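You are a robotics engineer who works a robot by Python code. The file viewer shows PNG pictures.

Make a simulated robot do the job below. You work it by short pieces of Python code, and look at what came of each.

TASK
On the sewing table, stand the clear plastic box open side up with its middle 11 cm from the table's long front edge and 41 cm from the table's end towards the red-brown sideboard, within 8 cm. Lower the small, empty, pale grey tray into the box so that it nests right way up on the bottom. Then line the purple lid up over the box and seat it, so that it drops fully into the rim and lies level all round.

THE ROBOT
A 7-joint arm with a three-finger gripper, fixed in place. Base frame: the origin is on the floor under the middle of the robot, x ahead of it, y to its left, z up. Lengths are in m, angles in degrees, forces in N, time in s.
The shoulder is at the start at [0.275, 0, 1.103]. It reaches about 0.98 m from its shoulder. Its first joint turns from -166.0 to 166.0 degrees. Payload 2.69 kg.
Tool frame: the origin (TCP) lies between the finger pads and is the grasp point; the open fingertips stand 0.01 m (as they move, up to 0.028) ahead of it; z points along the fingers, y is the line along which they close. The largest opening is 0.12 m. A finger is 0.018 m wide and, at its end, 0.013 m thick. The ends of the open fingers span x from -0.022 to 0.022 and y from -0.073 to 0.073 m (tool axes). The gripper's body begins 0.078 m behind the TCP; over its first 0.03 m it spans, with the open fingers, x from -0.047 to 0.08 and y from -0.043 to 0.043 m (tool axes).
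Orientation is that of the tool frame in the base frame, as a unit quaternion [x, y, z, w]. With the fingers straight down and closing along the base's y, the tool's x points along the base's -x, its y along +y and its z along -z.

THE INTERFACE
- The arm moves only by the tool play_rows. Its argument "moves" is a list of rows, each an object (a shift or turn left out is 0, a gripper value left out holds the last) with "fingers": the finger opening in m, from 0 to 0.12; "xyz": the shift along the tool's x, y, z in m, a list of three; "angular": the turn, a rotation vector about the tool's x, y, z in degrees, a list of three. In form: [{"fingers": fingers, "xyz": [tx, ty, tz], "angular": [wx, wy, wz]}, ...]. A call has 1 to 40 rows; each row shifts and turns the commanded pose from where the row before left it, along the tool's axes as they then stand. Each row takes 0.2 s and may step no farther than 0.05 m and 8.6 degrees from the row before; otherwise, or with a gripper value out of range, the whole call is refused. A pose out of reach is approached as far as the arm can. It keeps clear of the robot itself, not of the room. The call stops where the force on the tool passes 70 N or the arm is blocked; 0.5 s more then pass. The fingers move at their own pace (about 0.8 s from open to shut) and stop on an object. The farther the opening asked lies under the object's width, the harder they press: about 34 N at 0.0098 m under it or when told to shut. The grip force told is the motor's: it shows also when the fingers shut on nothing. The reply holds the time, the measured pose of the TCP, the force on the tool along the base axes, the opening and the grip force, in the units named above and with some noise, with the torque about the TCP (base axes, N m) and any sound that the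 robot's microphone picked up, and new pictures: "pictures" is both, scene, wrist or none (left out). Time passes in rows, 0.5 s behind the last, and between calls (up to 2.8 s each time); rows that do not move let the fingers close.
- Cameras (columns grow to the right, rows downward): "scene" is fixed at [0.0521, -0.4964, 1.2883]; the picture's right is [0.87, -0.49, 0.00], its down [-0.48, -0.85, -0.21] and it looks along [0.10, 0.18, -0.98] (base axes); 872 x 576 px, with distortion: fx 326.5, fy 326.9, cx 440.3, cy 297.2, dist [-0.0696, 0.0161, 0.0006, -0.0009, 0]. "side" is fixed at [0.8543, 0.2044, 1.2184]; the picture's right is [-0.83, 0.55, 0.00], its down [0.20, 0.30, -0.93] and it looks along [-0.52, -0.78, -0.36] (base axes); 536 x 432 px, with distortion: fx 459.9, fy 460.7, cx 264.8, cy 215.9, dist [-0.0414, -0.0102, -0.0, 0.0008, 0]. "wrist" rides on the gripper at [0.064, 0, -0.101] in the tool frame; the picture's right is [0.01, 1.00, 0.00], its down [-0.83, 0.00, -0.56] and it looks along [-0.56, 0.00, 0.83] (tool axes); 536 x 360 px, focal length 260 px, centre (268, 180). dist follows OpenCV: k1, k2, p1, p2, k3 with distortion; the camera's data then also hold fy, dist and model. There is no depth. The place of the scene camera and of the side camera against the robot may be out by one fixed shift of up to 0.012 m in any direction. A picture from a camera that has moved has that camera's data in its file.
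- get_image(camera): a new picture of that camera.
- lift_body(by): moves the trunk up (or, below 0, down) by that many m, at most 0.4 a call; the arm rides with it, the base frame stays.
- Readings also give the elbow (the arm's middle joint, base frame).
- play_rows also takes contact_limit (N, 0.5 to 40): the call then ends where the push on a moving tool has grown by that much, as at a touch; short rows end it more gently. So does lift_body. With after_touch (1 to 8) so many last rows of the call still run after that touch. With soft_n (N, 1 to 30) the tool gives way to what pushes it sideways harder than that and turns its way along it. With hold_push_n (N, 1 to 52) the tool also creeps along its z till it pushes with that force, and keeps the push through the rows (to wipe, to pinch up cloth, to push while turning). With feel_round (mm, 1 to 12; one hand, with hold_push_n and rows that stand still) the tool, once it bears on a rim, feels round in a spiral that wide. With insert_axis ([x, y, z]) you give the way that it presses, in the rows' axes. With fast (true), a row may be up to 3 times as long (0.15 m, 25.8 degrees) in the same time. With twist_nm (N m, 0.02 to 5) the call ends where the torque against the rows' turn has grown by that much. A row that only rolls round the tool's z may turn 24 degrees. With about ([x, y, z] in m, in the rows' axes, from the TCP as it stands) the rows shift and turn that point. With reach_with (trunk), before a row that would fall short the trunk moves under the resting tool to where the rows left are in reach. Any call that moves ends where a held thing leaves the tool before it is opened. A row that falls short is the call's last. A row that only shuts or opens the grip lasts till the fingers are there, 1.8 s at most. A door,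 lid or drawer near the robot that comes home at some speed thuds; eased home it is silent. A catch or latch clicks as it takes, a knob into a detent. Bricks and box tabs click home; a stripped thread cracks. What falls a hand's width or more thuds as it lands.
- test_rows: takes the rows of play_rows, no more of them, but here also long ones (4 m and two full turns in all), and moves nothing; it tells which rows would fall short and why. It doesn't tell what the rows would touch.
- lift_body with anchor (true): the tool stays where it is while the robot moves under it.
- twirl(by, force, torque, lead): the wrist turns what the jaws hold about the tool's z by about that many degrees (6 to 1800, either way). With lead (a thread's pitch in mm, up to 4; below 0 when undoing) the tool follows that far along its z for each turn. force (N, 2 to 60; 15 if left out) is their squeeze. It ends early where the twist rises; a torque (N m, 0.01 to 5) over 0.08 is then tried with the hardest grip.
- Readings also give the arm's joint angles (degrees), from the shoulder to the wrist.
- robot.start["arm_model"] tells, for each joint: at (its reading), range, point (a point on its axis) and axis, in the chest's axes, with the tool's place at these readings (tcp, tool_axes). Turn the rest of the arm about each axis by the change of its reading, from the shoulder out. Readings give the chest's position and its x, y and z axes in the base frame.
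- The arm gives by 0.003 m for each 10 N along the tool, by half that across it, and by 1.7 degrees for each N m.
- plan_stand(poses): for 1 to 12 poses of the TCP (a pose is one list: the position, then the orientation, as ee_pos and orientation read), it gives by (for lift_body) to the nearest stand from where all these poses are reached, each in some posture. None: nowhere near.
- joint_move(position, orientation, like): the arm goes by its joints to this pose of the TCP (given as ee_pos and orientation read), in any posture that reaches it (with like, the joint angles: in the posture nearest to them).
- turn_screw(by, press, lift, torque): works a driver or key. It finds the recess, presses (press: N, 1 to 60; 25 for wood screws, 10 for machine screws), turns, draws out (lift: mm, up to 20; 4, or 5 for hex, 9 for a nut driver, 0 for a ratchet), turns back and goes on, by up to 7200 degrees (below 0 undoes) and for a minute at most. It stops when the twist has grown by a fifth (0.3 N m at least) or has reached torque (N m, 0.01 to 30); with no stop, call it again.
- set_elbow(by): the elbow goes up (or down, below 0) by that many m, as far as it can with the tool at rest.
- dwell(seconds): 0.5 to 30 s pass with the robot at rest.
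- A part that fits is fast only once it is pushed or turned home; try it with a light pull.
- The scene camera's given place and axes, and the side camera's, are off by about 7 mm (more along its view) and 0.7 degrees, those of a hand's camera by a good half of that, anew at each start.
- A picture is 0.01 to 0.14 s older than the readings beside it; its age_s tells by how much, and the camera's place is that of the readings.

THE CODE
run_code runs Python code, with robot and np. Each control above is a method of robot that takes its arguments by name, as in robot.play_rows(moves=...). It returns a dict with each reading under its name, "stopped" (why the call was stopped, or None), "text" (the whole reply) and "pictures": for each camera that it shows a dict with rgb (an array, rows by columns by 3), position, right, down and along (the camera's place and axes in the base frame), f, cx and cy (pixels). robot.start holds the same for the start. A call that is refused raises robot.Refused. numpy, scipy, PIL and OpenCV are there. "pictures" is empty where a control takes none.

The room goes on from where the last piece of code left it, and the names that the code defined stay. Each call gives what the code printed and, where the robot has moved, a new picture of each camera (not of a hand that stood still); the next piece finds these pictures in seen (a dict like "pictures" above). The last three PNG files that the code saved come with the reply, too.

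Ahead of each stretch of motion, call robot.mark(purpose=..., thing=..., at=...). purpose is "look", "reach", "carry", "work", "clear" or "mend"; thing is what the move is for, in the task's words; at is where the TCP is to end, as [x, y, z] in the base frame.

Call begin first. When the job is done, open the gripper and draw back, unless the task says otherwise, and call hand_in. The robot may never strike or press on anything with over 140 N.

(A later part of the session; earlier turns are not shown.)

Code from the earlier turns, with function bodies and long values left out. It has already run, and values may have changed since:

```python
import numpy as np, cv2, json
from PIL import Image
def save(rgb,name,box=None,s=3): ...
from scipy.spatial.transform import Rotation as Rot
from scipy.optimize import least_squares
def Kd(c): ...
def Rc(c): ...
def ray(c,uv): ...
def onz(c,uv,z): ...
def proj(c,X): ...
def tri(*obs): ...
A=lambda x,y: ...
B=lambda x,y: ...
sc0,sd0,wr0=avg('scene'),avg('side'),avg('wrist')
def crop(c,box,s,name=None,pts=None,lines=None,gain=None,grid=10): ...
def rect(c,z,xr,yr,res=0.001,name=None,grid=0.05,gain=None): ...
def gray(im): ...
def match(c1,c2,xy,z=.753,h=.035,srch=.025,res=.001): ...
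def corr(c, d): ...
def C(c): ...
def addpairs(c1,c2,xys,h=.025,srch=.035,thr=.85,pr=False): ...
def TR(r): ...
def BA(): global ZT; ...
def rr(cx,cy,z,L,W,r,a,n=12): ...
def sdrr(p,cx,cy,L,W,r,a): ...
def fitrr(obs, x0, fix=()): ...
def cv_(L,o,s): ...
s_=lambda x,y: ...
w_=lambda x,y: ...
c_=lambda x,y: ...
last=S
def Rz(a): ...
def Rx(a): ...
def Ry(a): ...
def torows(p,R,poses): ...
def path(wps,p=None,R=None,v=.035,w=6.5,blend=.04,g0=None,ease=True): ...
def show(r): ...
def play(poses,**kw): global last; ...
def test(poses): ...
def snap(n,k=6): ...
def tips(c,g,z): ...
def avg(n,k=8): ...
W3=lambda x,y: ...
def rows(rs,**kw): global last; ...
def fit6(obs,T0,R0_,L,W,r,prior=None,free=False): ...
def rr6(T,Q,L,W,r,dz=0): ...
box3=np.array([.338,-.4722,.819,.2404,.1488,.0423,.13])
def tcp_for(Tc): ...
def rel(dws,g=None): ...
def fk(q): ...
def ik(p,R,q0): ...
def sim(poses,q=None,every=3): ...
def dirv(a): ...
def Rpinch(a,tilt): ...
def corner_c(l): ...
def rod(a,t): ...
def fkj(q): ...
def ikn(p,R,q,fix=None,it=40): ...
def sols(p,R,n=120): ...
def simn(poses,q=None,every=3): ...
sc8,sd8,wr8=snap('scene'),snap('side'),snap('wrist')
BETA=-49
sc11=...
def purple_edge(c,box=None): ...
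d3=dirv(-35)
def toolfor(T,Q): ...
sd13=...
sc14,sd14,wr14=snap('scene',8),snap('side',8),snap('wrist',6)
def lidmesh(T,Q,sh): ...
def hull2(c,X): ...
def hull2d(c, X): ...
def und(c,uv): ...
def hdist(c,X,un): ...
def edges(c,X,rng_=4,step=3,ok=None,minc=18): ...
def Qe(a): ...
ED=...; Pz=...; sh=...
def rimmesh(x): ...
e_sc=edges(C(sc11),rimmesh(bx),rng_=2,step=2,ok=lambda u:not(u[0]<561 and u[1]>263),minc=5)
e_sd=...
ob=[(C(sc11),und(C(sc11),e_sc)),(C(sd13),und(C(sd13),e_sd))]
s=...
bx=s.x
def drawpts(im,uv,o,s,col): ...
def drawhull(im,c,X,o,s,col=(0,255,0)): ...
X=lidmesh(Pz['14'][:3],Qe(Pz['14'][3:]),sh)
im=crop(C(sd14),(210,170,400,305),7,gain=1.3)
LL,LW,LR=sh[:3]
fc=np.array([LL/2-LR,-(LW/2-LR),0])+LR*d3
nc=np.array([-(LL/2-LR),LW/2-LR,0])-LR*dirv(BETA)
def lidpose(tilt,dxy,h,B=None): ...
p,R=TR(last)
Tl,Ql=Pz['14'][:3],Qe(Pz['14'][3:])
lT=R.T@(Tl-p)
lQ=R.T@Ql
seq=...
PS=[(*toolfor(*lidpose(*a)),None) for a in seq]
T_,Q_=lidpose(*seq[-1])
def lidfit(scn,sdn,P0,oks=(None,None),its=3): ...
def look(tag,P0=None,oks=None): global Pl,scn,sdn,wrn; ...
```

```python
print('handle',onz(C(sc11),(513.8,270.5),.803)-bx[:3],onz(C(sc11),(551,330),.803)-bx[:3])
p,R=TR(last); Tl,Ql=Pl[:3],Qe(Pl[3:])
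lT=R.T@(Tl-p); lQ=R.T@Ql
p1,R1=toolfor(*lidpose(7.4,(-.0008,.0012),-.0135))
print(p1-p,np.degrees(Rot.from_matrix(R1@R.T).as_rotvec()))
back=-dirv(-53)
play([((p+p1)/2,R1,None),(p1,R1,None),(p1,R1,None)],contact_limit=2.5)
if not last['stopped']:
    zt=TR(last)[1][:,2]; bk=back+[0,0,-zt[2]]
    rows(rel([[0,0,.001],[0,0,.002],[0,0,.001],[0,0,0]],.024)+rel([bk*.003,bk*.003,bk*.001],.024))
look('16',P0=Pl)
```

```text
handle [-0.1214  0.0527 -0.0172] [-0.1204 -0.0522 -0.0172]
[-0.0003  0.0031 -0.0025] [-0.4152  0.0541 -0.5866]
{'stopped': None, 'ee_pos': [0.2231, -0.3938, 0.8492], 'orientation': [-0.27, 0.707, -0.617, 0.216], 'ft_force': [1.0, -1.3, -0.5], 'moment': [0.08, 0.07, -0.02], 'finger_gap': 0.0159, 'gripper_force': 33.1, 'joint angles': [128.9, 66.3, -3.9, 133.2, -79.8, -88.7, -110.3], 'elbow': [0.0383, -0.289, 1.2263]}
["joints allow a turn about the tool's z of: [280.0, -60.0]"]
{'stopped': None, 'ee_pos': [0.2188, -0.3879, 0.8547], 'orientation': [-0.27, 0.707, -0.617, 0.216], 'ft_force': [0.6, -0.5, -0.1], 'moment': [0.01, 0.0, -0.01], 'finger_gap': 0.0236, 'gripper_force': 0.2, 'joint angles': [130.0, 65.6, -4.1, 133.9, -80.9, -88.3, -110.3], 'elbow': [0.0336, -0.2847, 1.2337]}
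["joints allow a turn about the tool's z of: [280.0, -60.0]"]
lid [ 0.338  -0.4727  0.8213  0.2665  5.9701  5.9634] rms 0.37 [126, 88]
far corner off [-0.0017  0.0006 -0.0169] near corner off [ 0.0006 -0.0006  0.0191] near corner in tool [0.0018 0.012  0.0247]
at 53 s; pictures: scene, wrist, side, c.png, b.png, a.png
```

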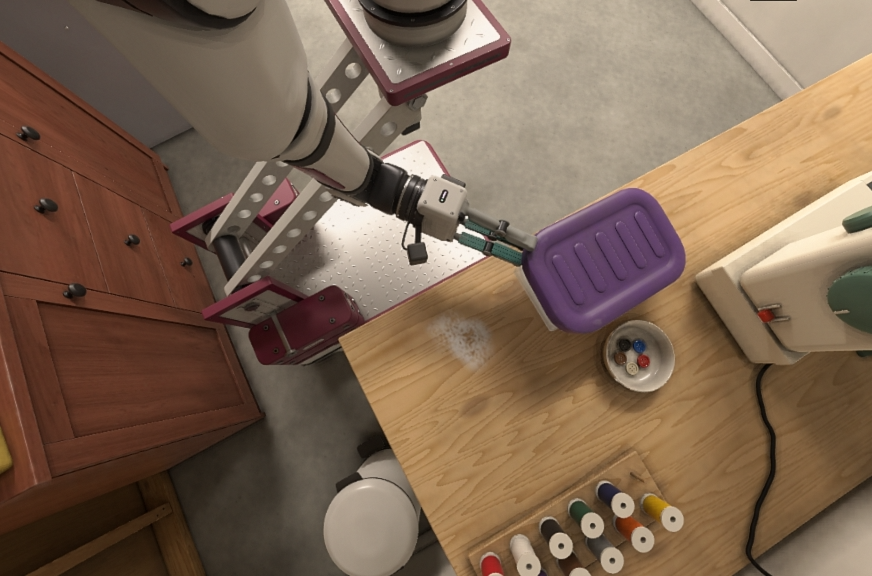

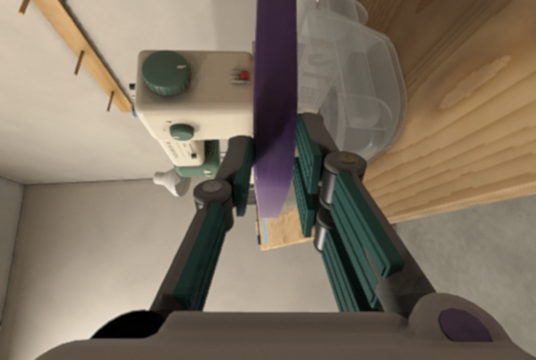

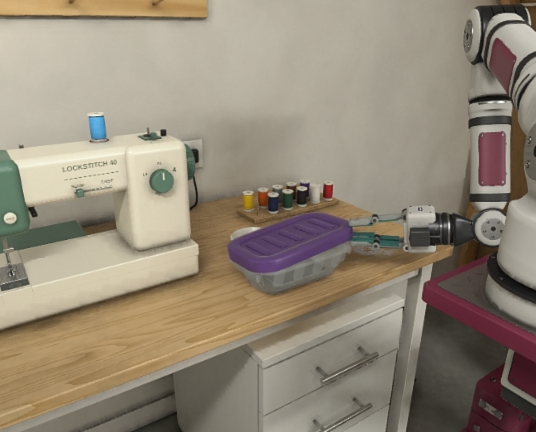

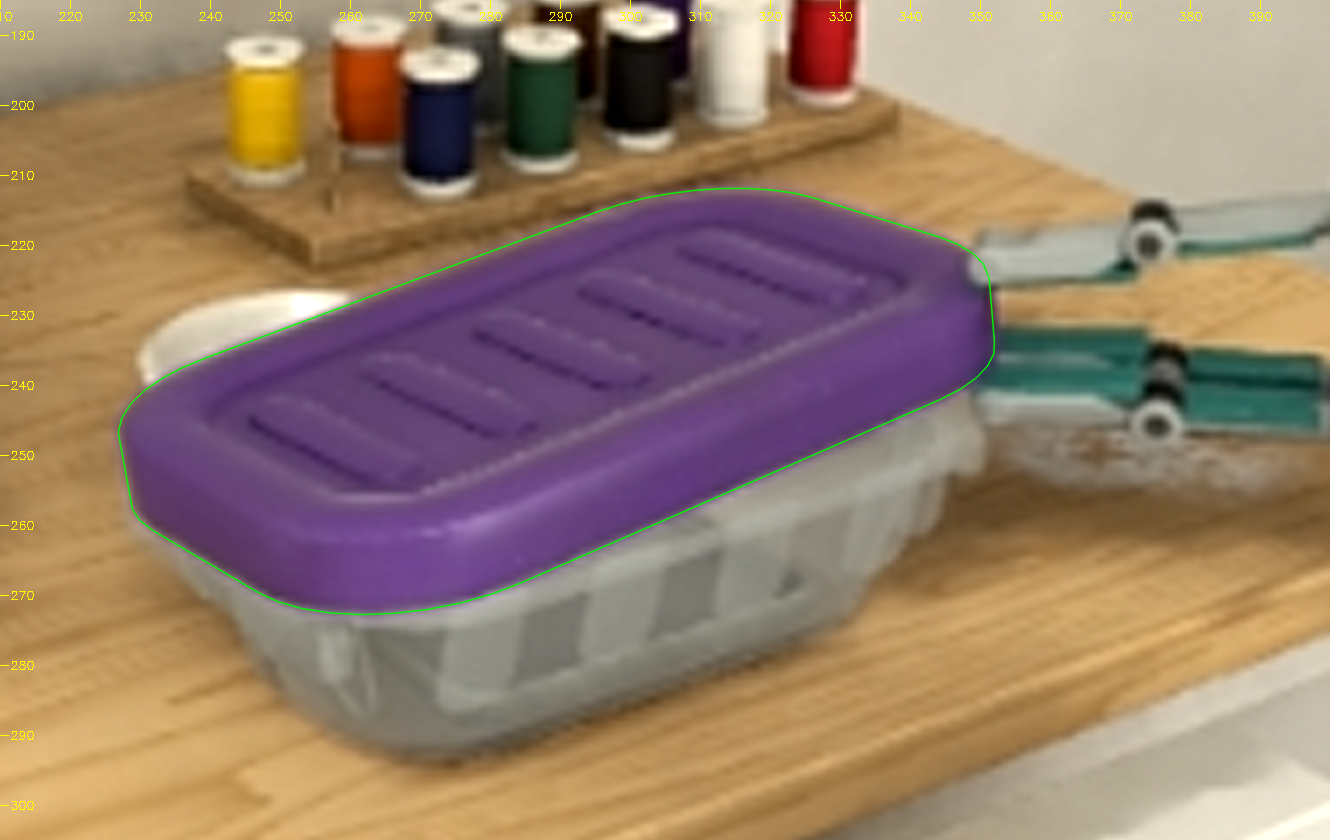

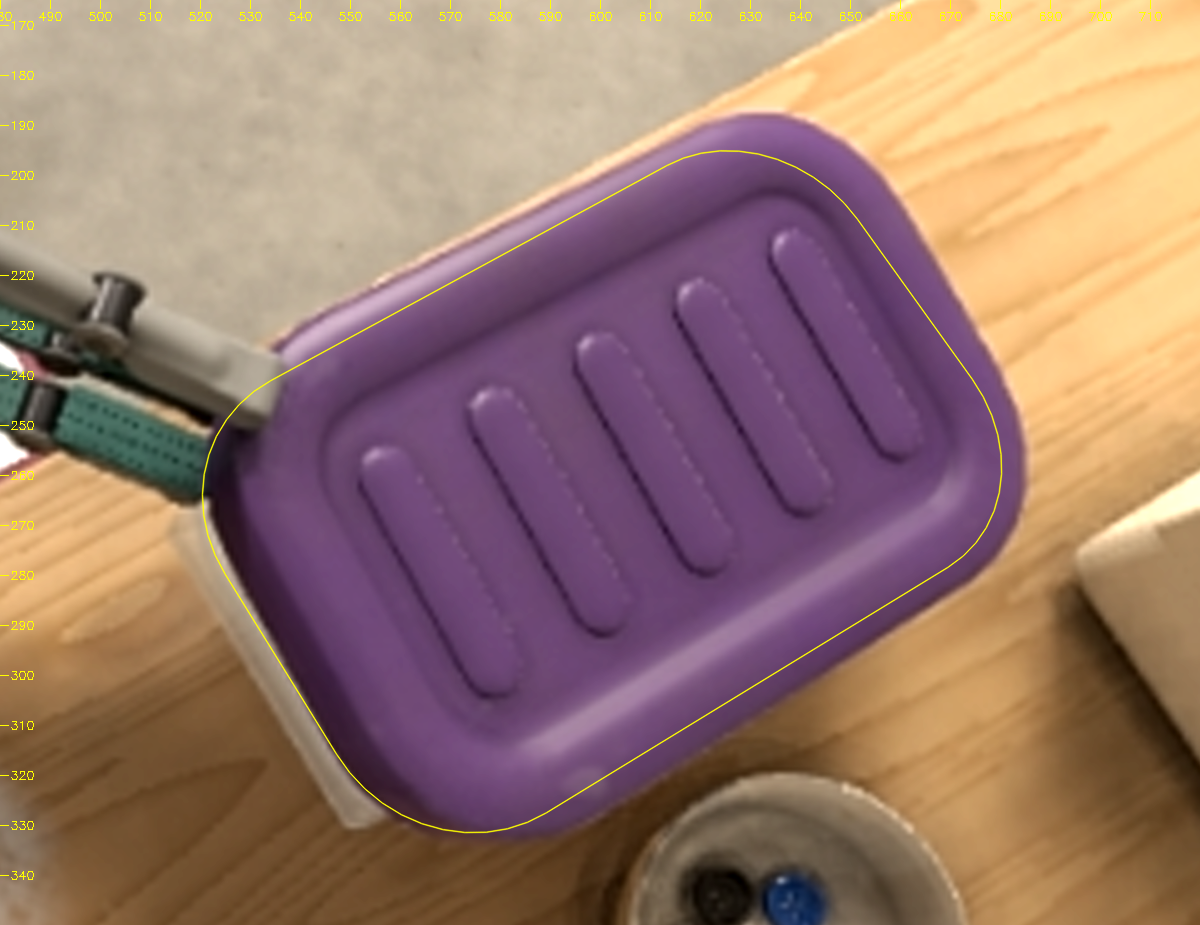

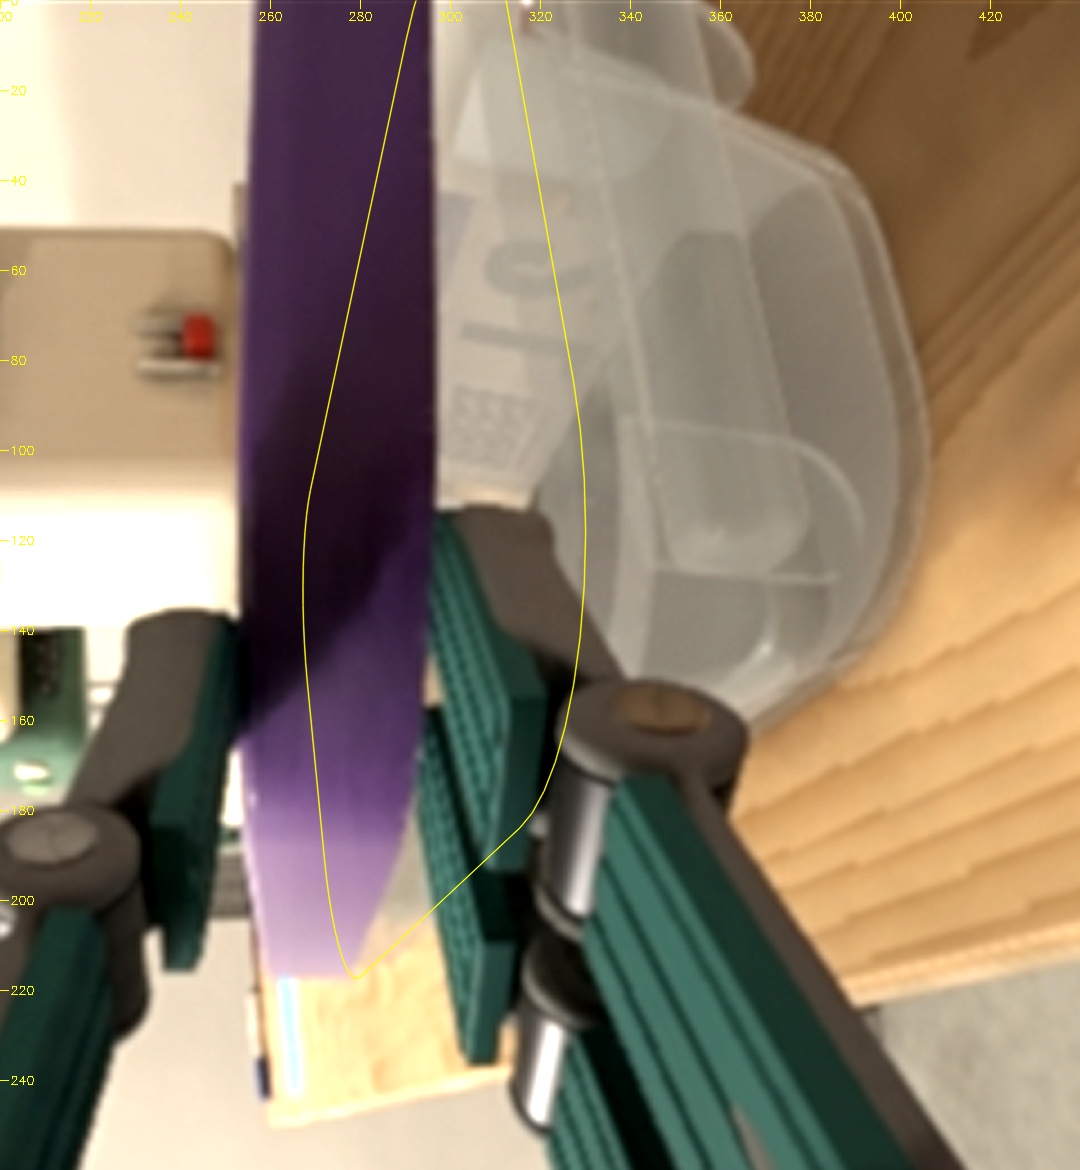

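```python
p,R=TR(last)
robot.mark(purpose='work',thing='purple lid',at=(p+back*.004+[0,0,-.035]).tolist())
rows(rel([back*.001+[0,0,-.004],back*.001+[0,0,-.006],back*.0007+[0,0,-.007],back*.0003+[0,0,-.007],[0,0,-.006],back*.001+[0,0,-.005]],.024),contact_limit=2.5)
look('17',P0=[.3385,-.4727,.805,.1,0,0])
```

```text
{'stopped': None, 'ee_pos': [0.2168, -0.3863, 0.8196], 'orientation': [-0.27, 0.706, -0.617, 0.217], 'ft_force': [0.0, -0.4, -0.3], 'moment': [0.01, 0.01, 0.02], 'finger_gap': 0.0236, 'gripper_force': 0.1, 'joint angles': [130.4, 71.3, -4.3, 130.0, -81.1, -89.0, -112.2], 'elbow': [0.0224, -0.2921, 1.1937]}
["joints allow a turn about the tool's z of: [280.0, -60.0]"]
lid [ 0.3372 -0.473   0.8048  0.1916 -0.1709 -0.0476] rms 0.52 [105, 85]
far corner off [-0.0013 -0.0001 -0.015 ] near corner off [-0.0014 -0.0004 -0.0158] near corner in tool [0.0028 0.0117 0.0257]
at 55 s; pictures: scene, wrist, side, c.png, b.png, a.png
```

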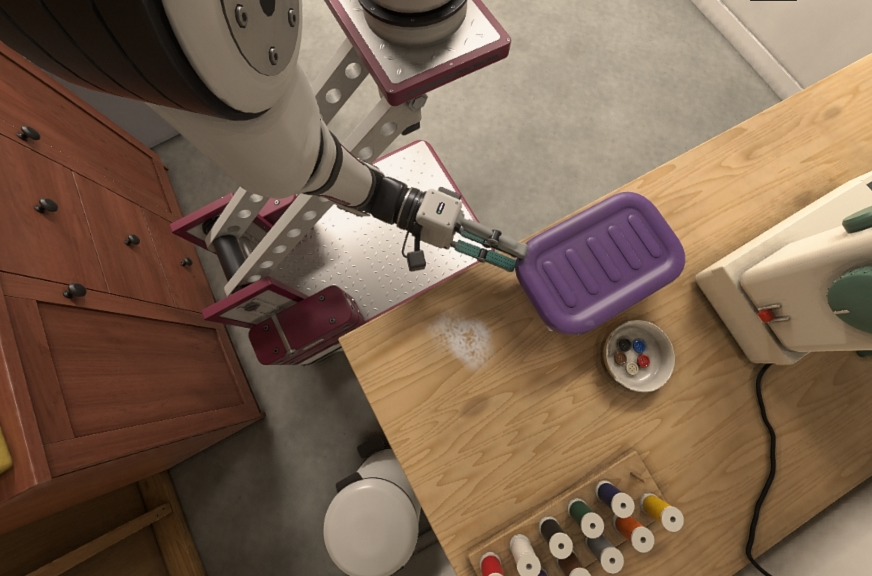

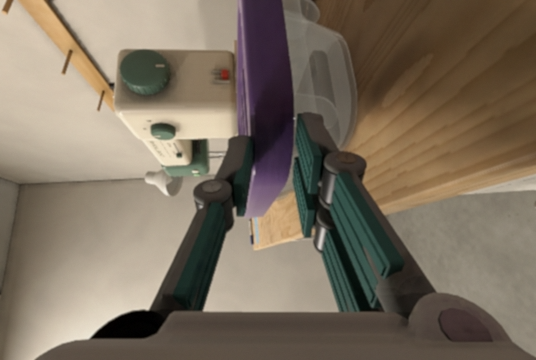

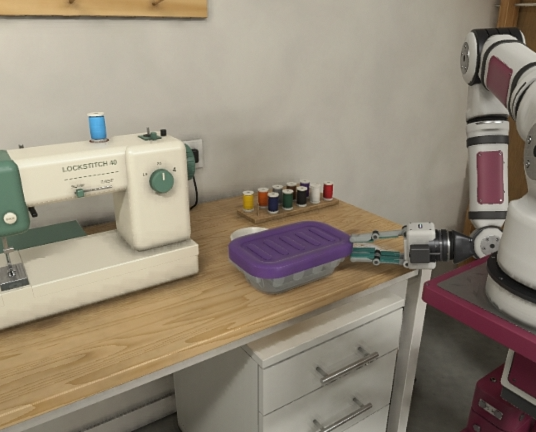

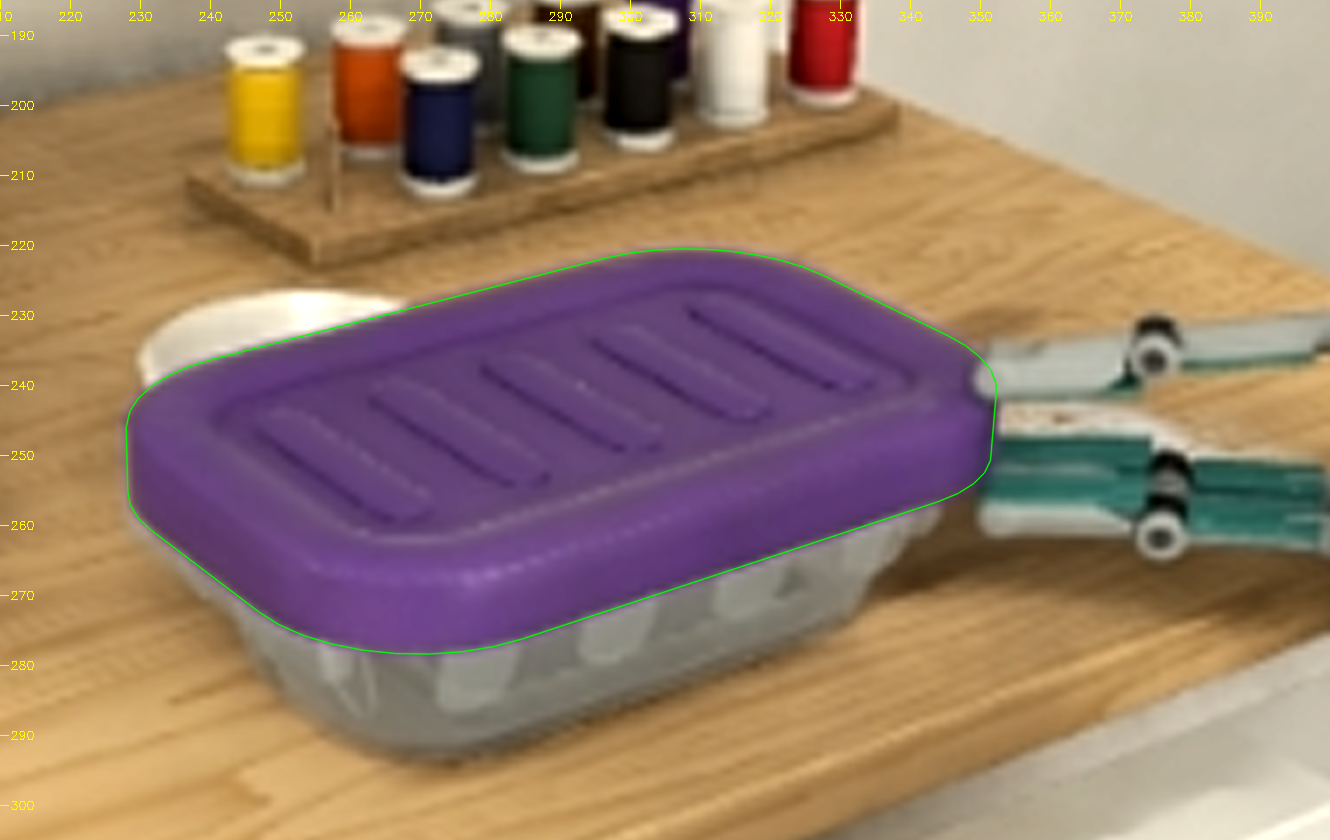

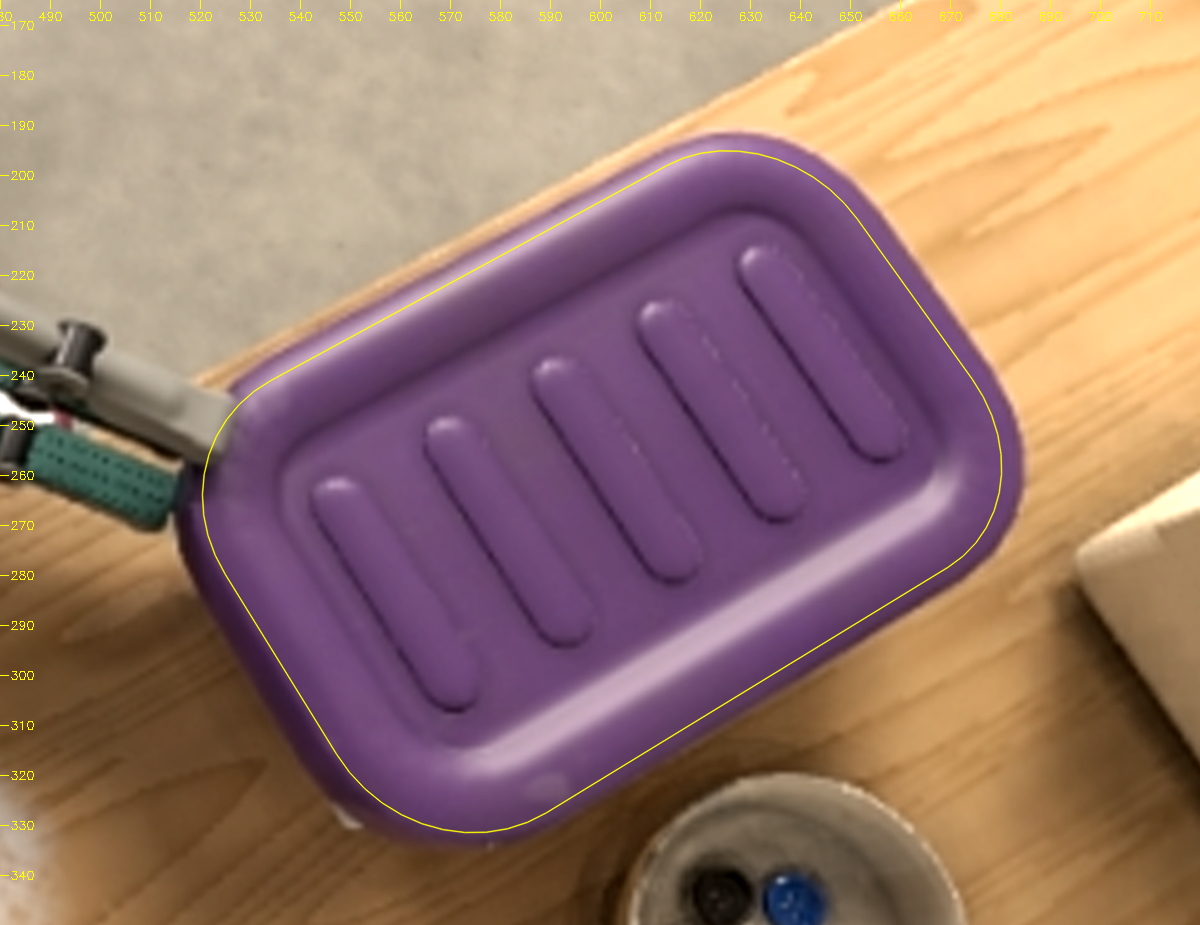

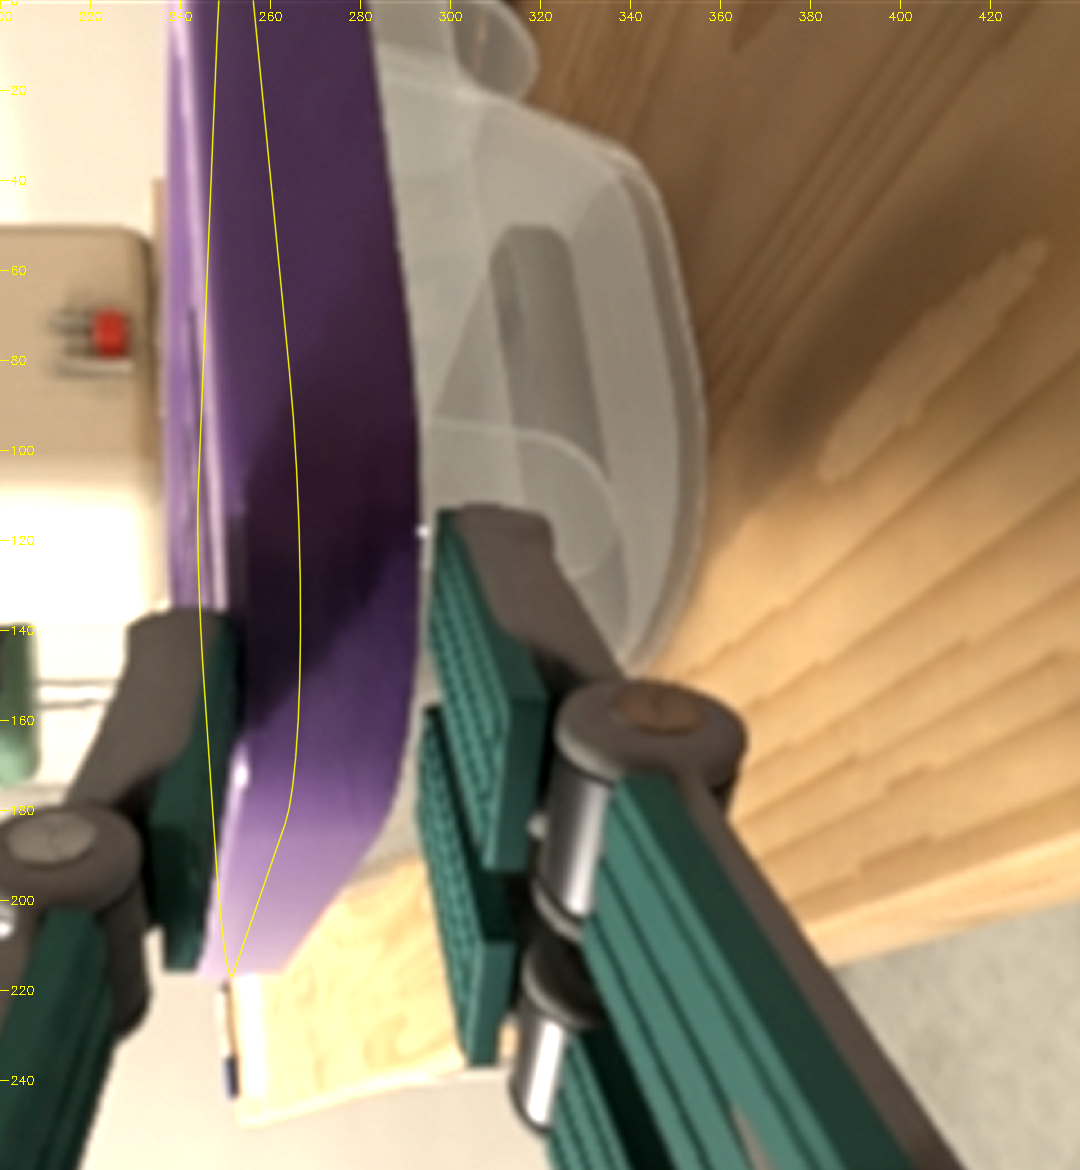

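```python
p,R=TR(last)
end=p+back*.10+[0,0,.085]
PC=[(p+back*.008,R,.026),(p+back*.022,R,.03)]+path([(p+back*.05+[0,0,.015],R,.06),(end,R,.12)],p=p+back*.022,R=R,v=.03,blend=.02)
r=test(PC)
if 'every row' in r['text']:
    robot.mark(purpose='clear',thing='purple lid',at=end.tolist())
    play(PC)
    look('18',P0=Pl,oks=(None,None))
    print('box middle from the front edge %.3f, from the end %.3f'%(-.371-Pl[1],Pl[0]+.0777))
    Image.fromarray(np.abs(scn['rgb'].astype(int)-sc0['rgb']).clip(0,85).astype(np.uint8)*3).save('d.png')
```

```text
every row is in reach
{'stopped': None, 'ee_pos': [0.1567, -0.3052, 0.906], 'orientation': [-0.271, 0.707, -0.616, 0.216], 'ft_force': [0.5, 0.6, 0.5], 'moment': [0.01, 0.0, 0.01], 'finger_gap': 0.1197, 'gripper_force': 0.1, 'joint angles': [137.8, 58.4, -16.8, 138.4, -98.3, -93.6, -108.9], 'elbow': [0.0061, -0.2296, 1.2769]}
["joints allow a turn about the tool's z of: [280.0, -60.0]"]
lid [ 0.3373 -0.4722  0.8052 -0.5249  0.0788  0.0132] rms 0.23 [125, 93]
far corner off [-0.0019 -0.0008 -0.0151] near corner off [-0.0005  0.0018 -0.0148] near corner in tool [0.0053 0.0815 0.1369]
box middle from the front edge 0.101, from the end 0.415
at 57 s; pictures: scene, wrist, side, b.png, a.png, d.png
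```

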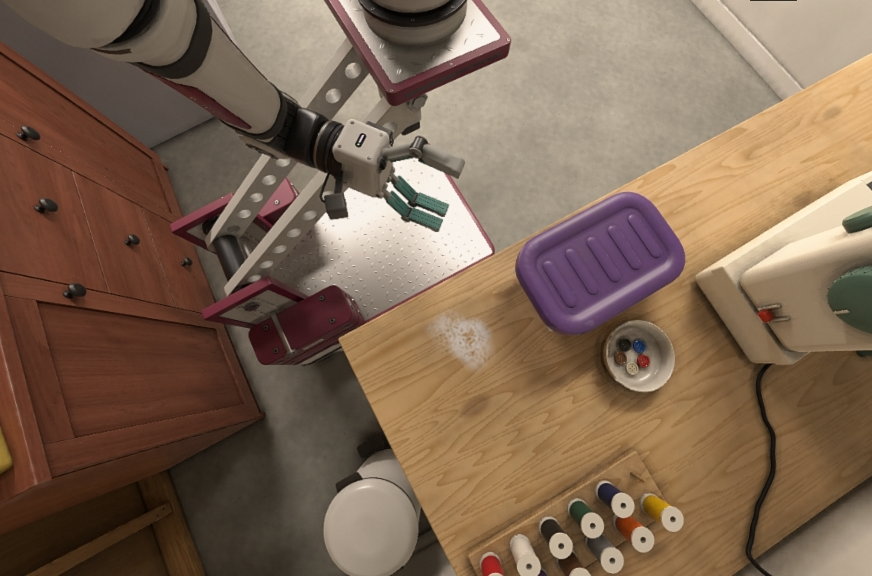

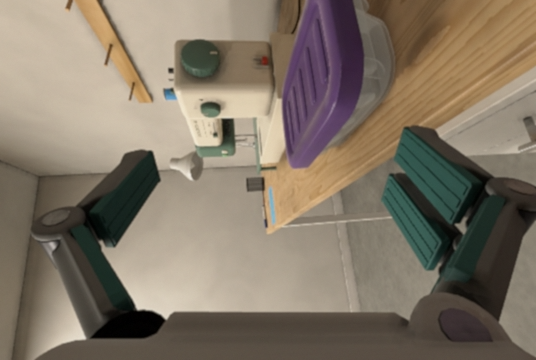

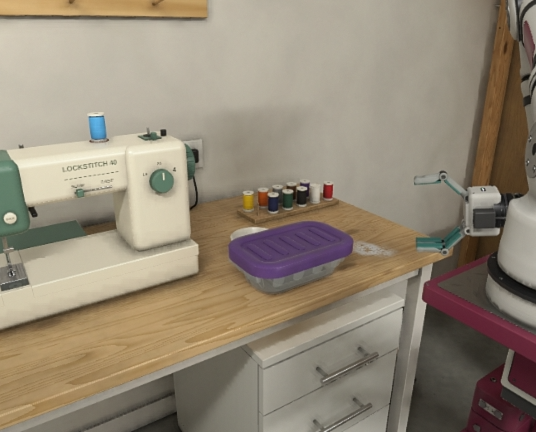

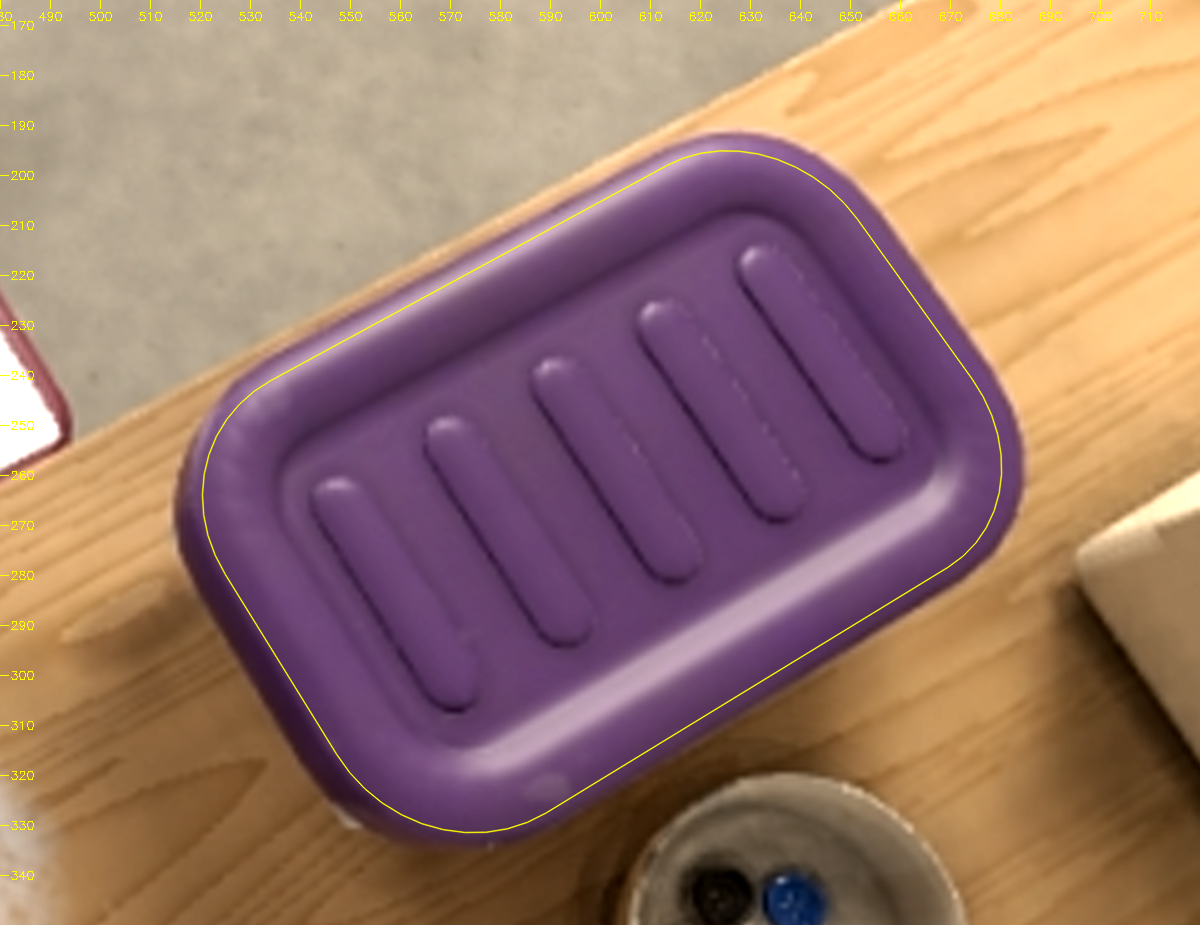

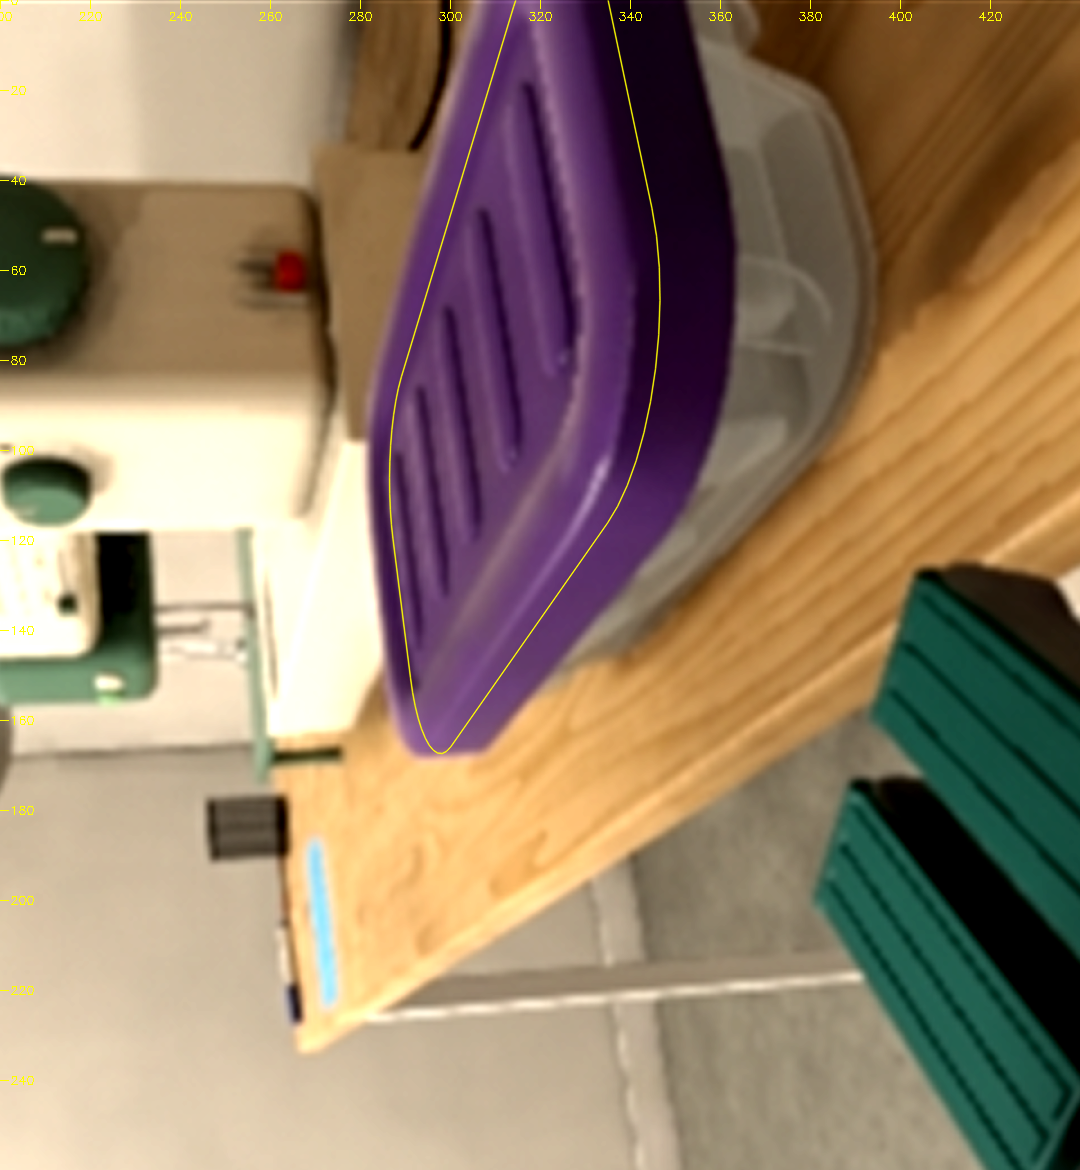

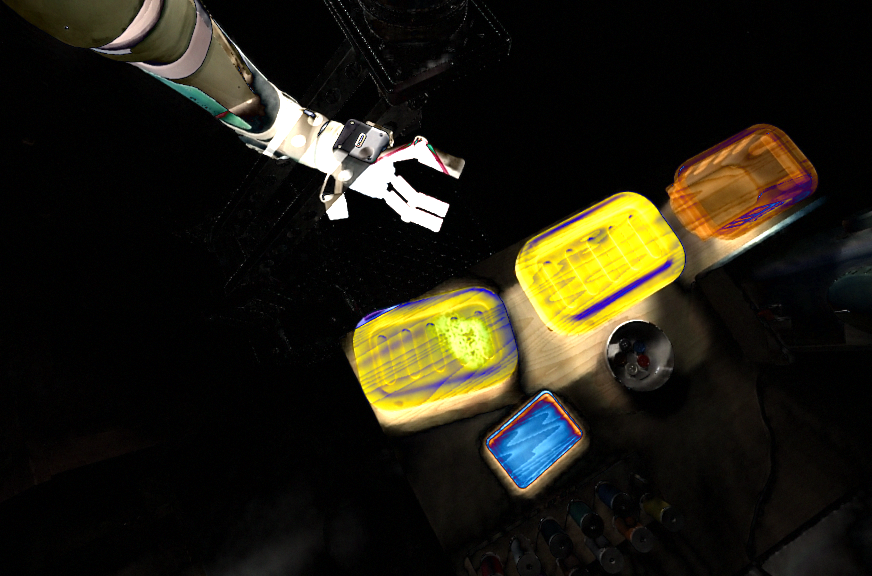

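Request:
hand_in()

```text
Handed in.
```

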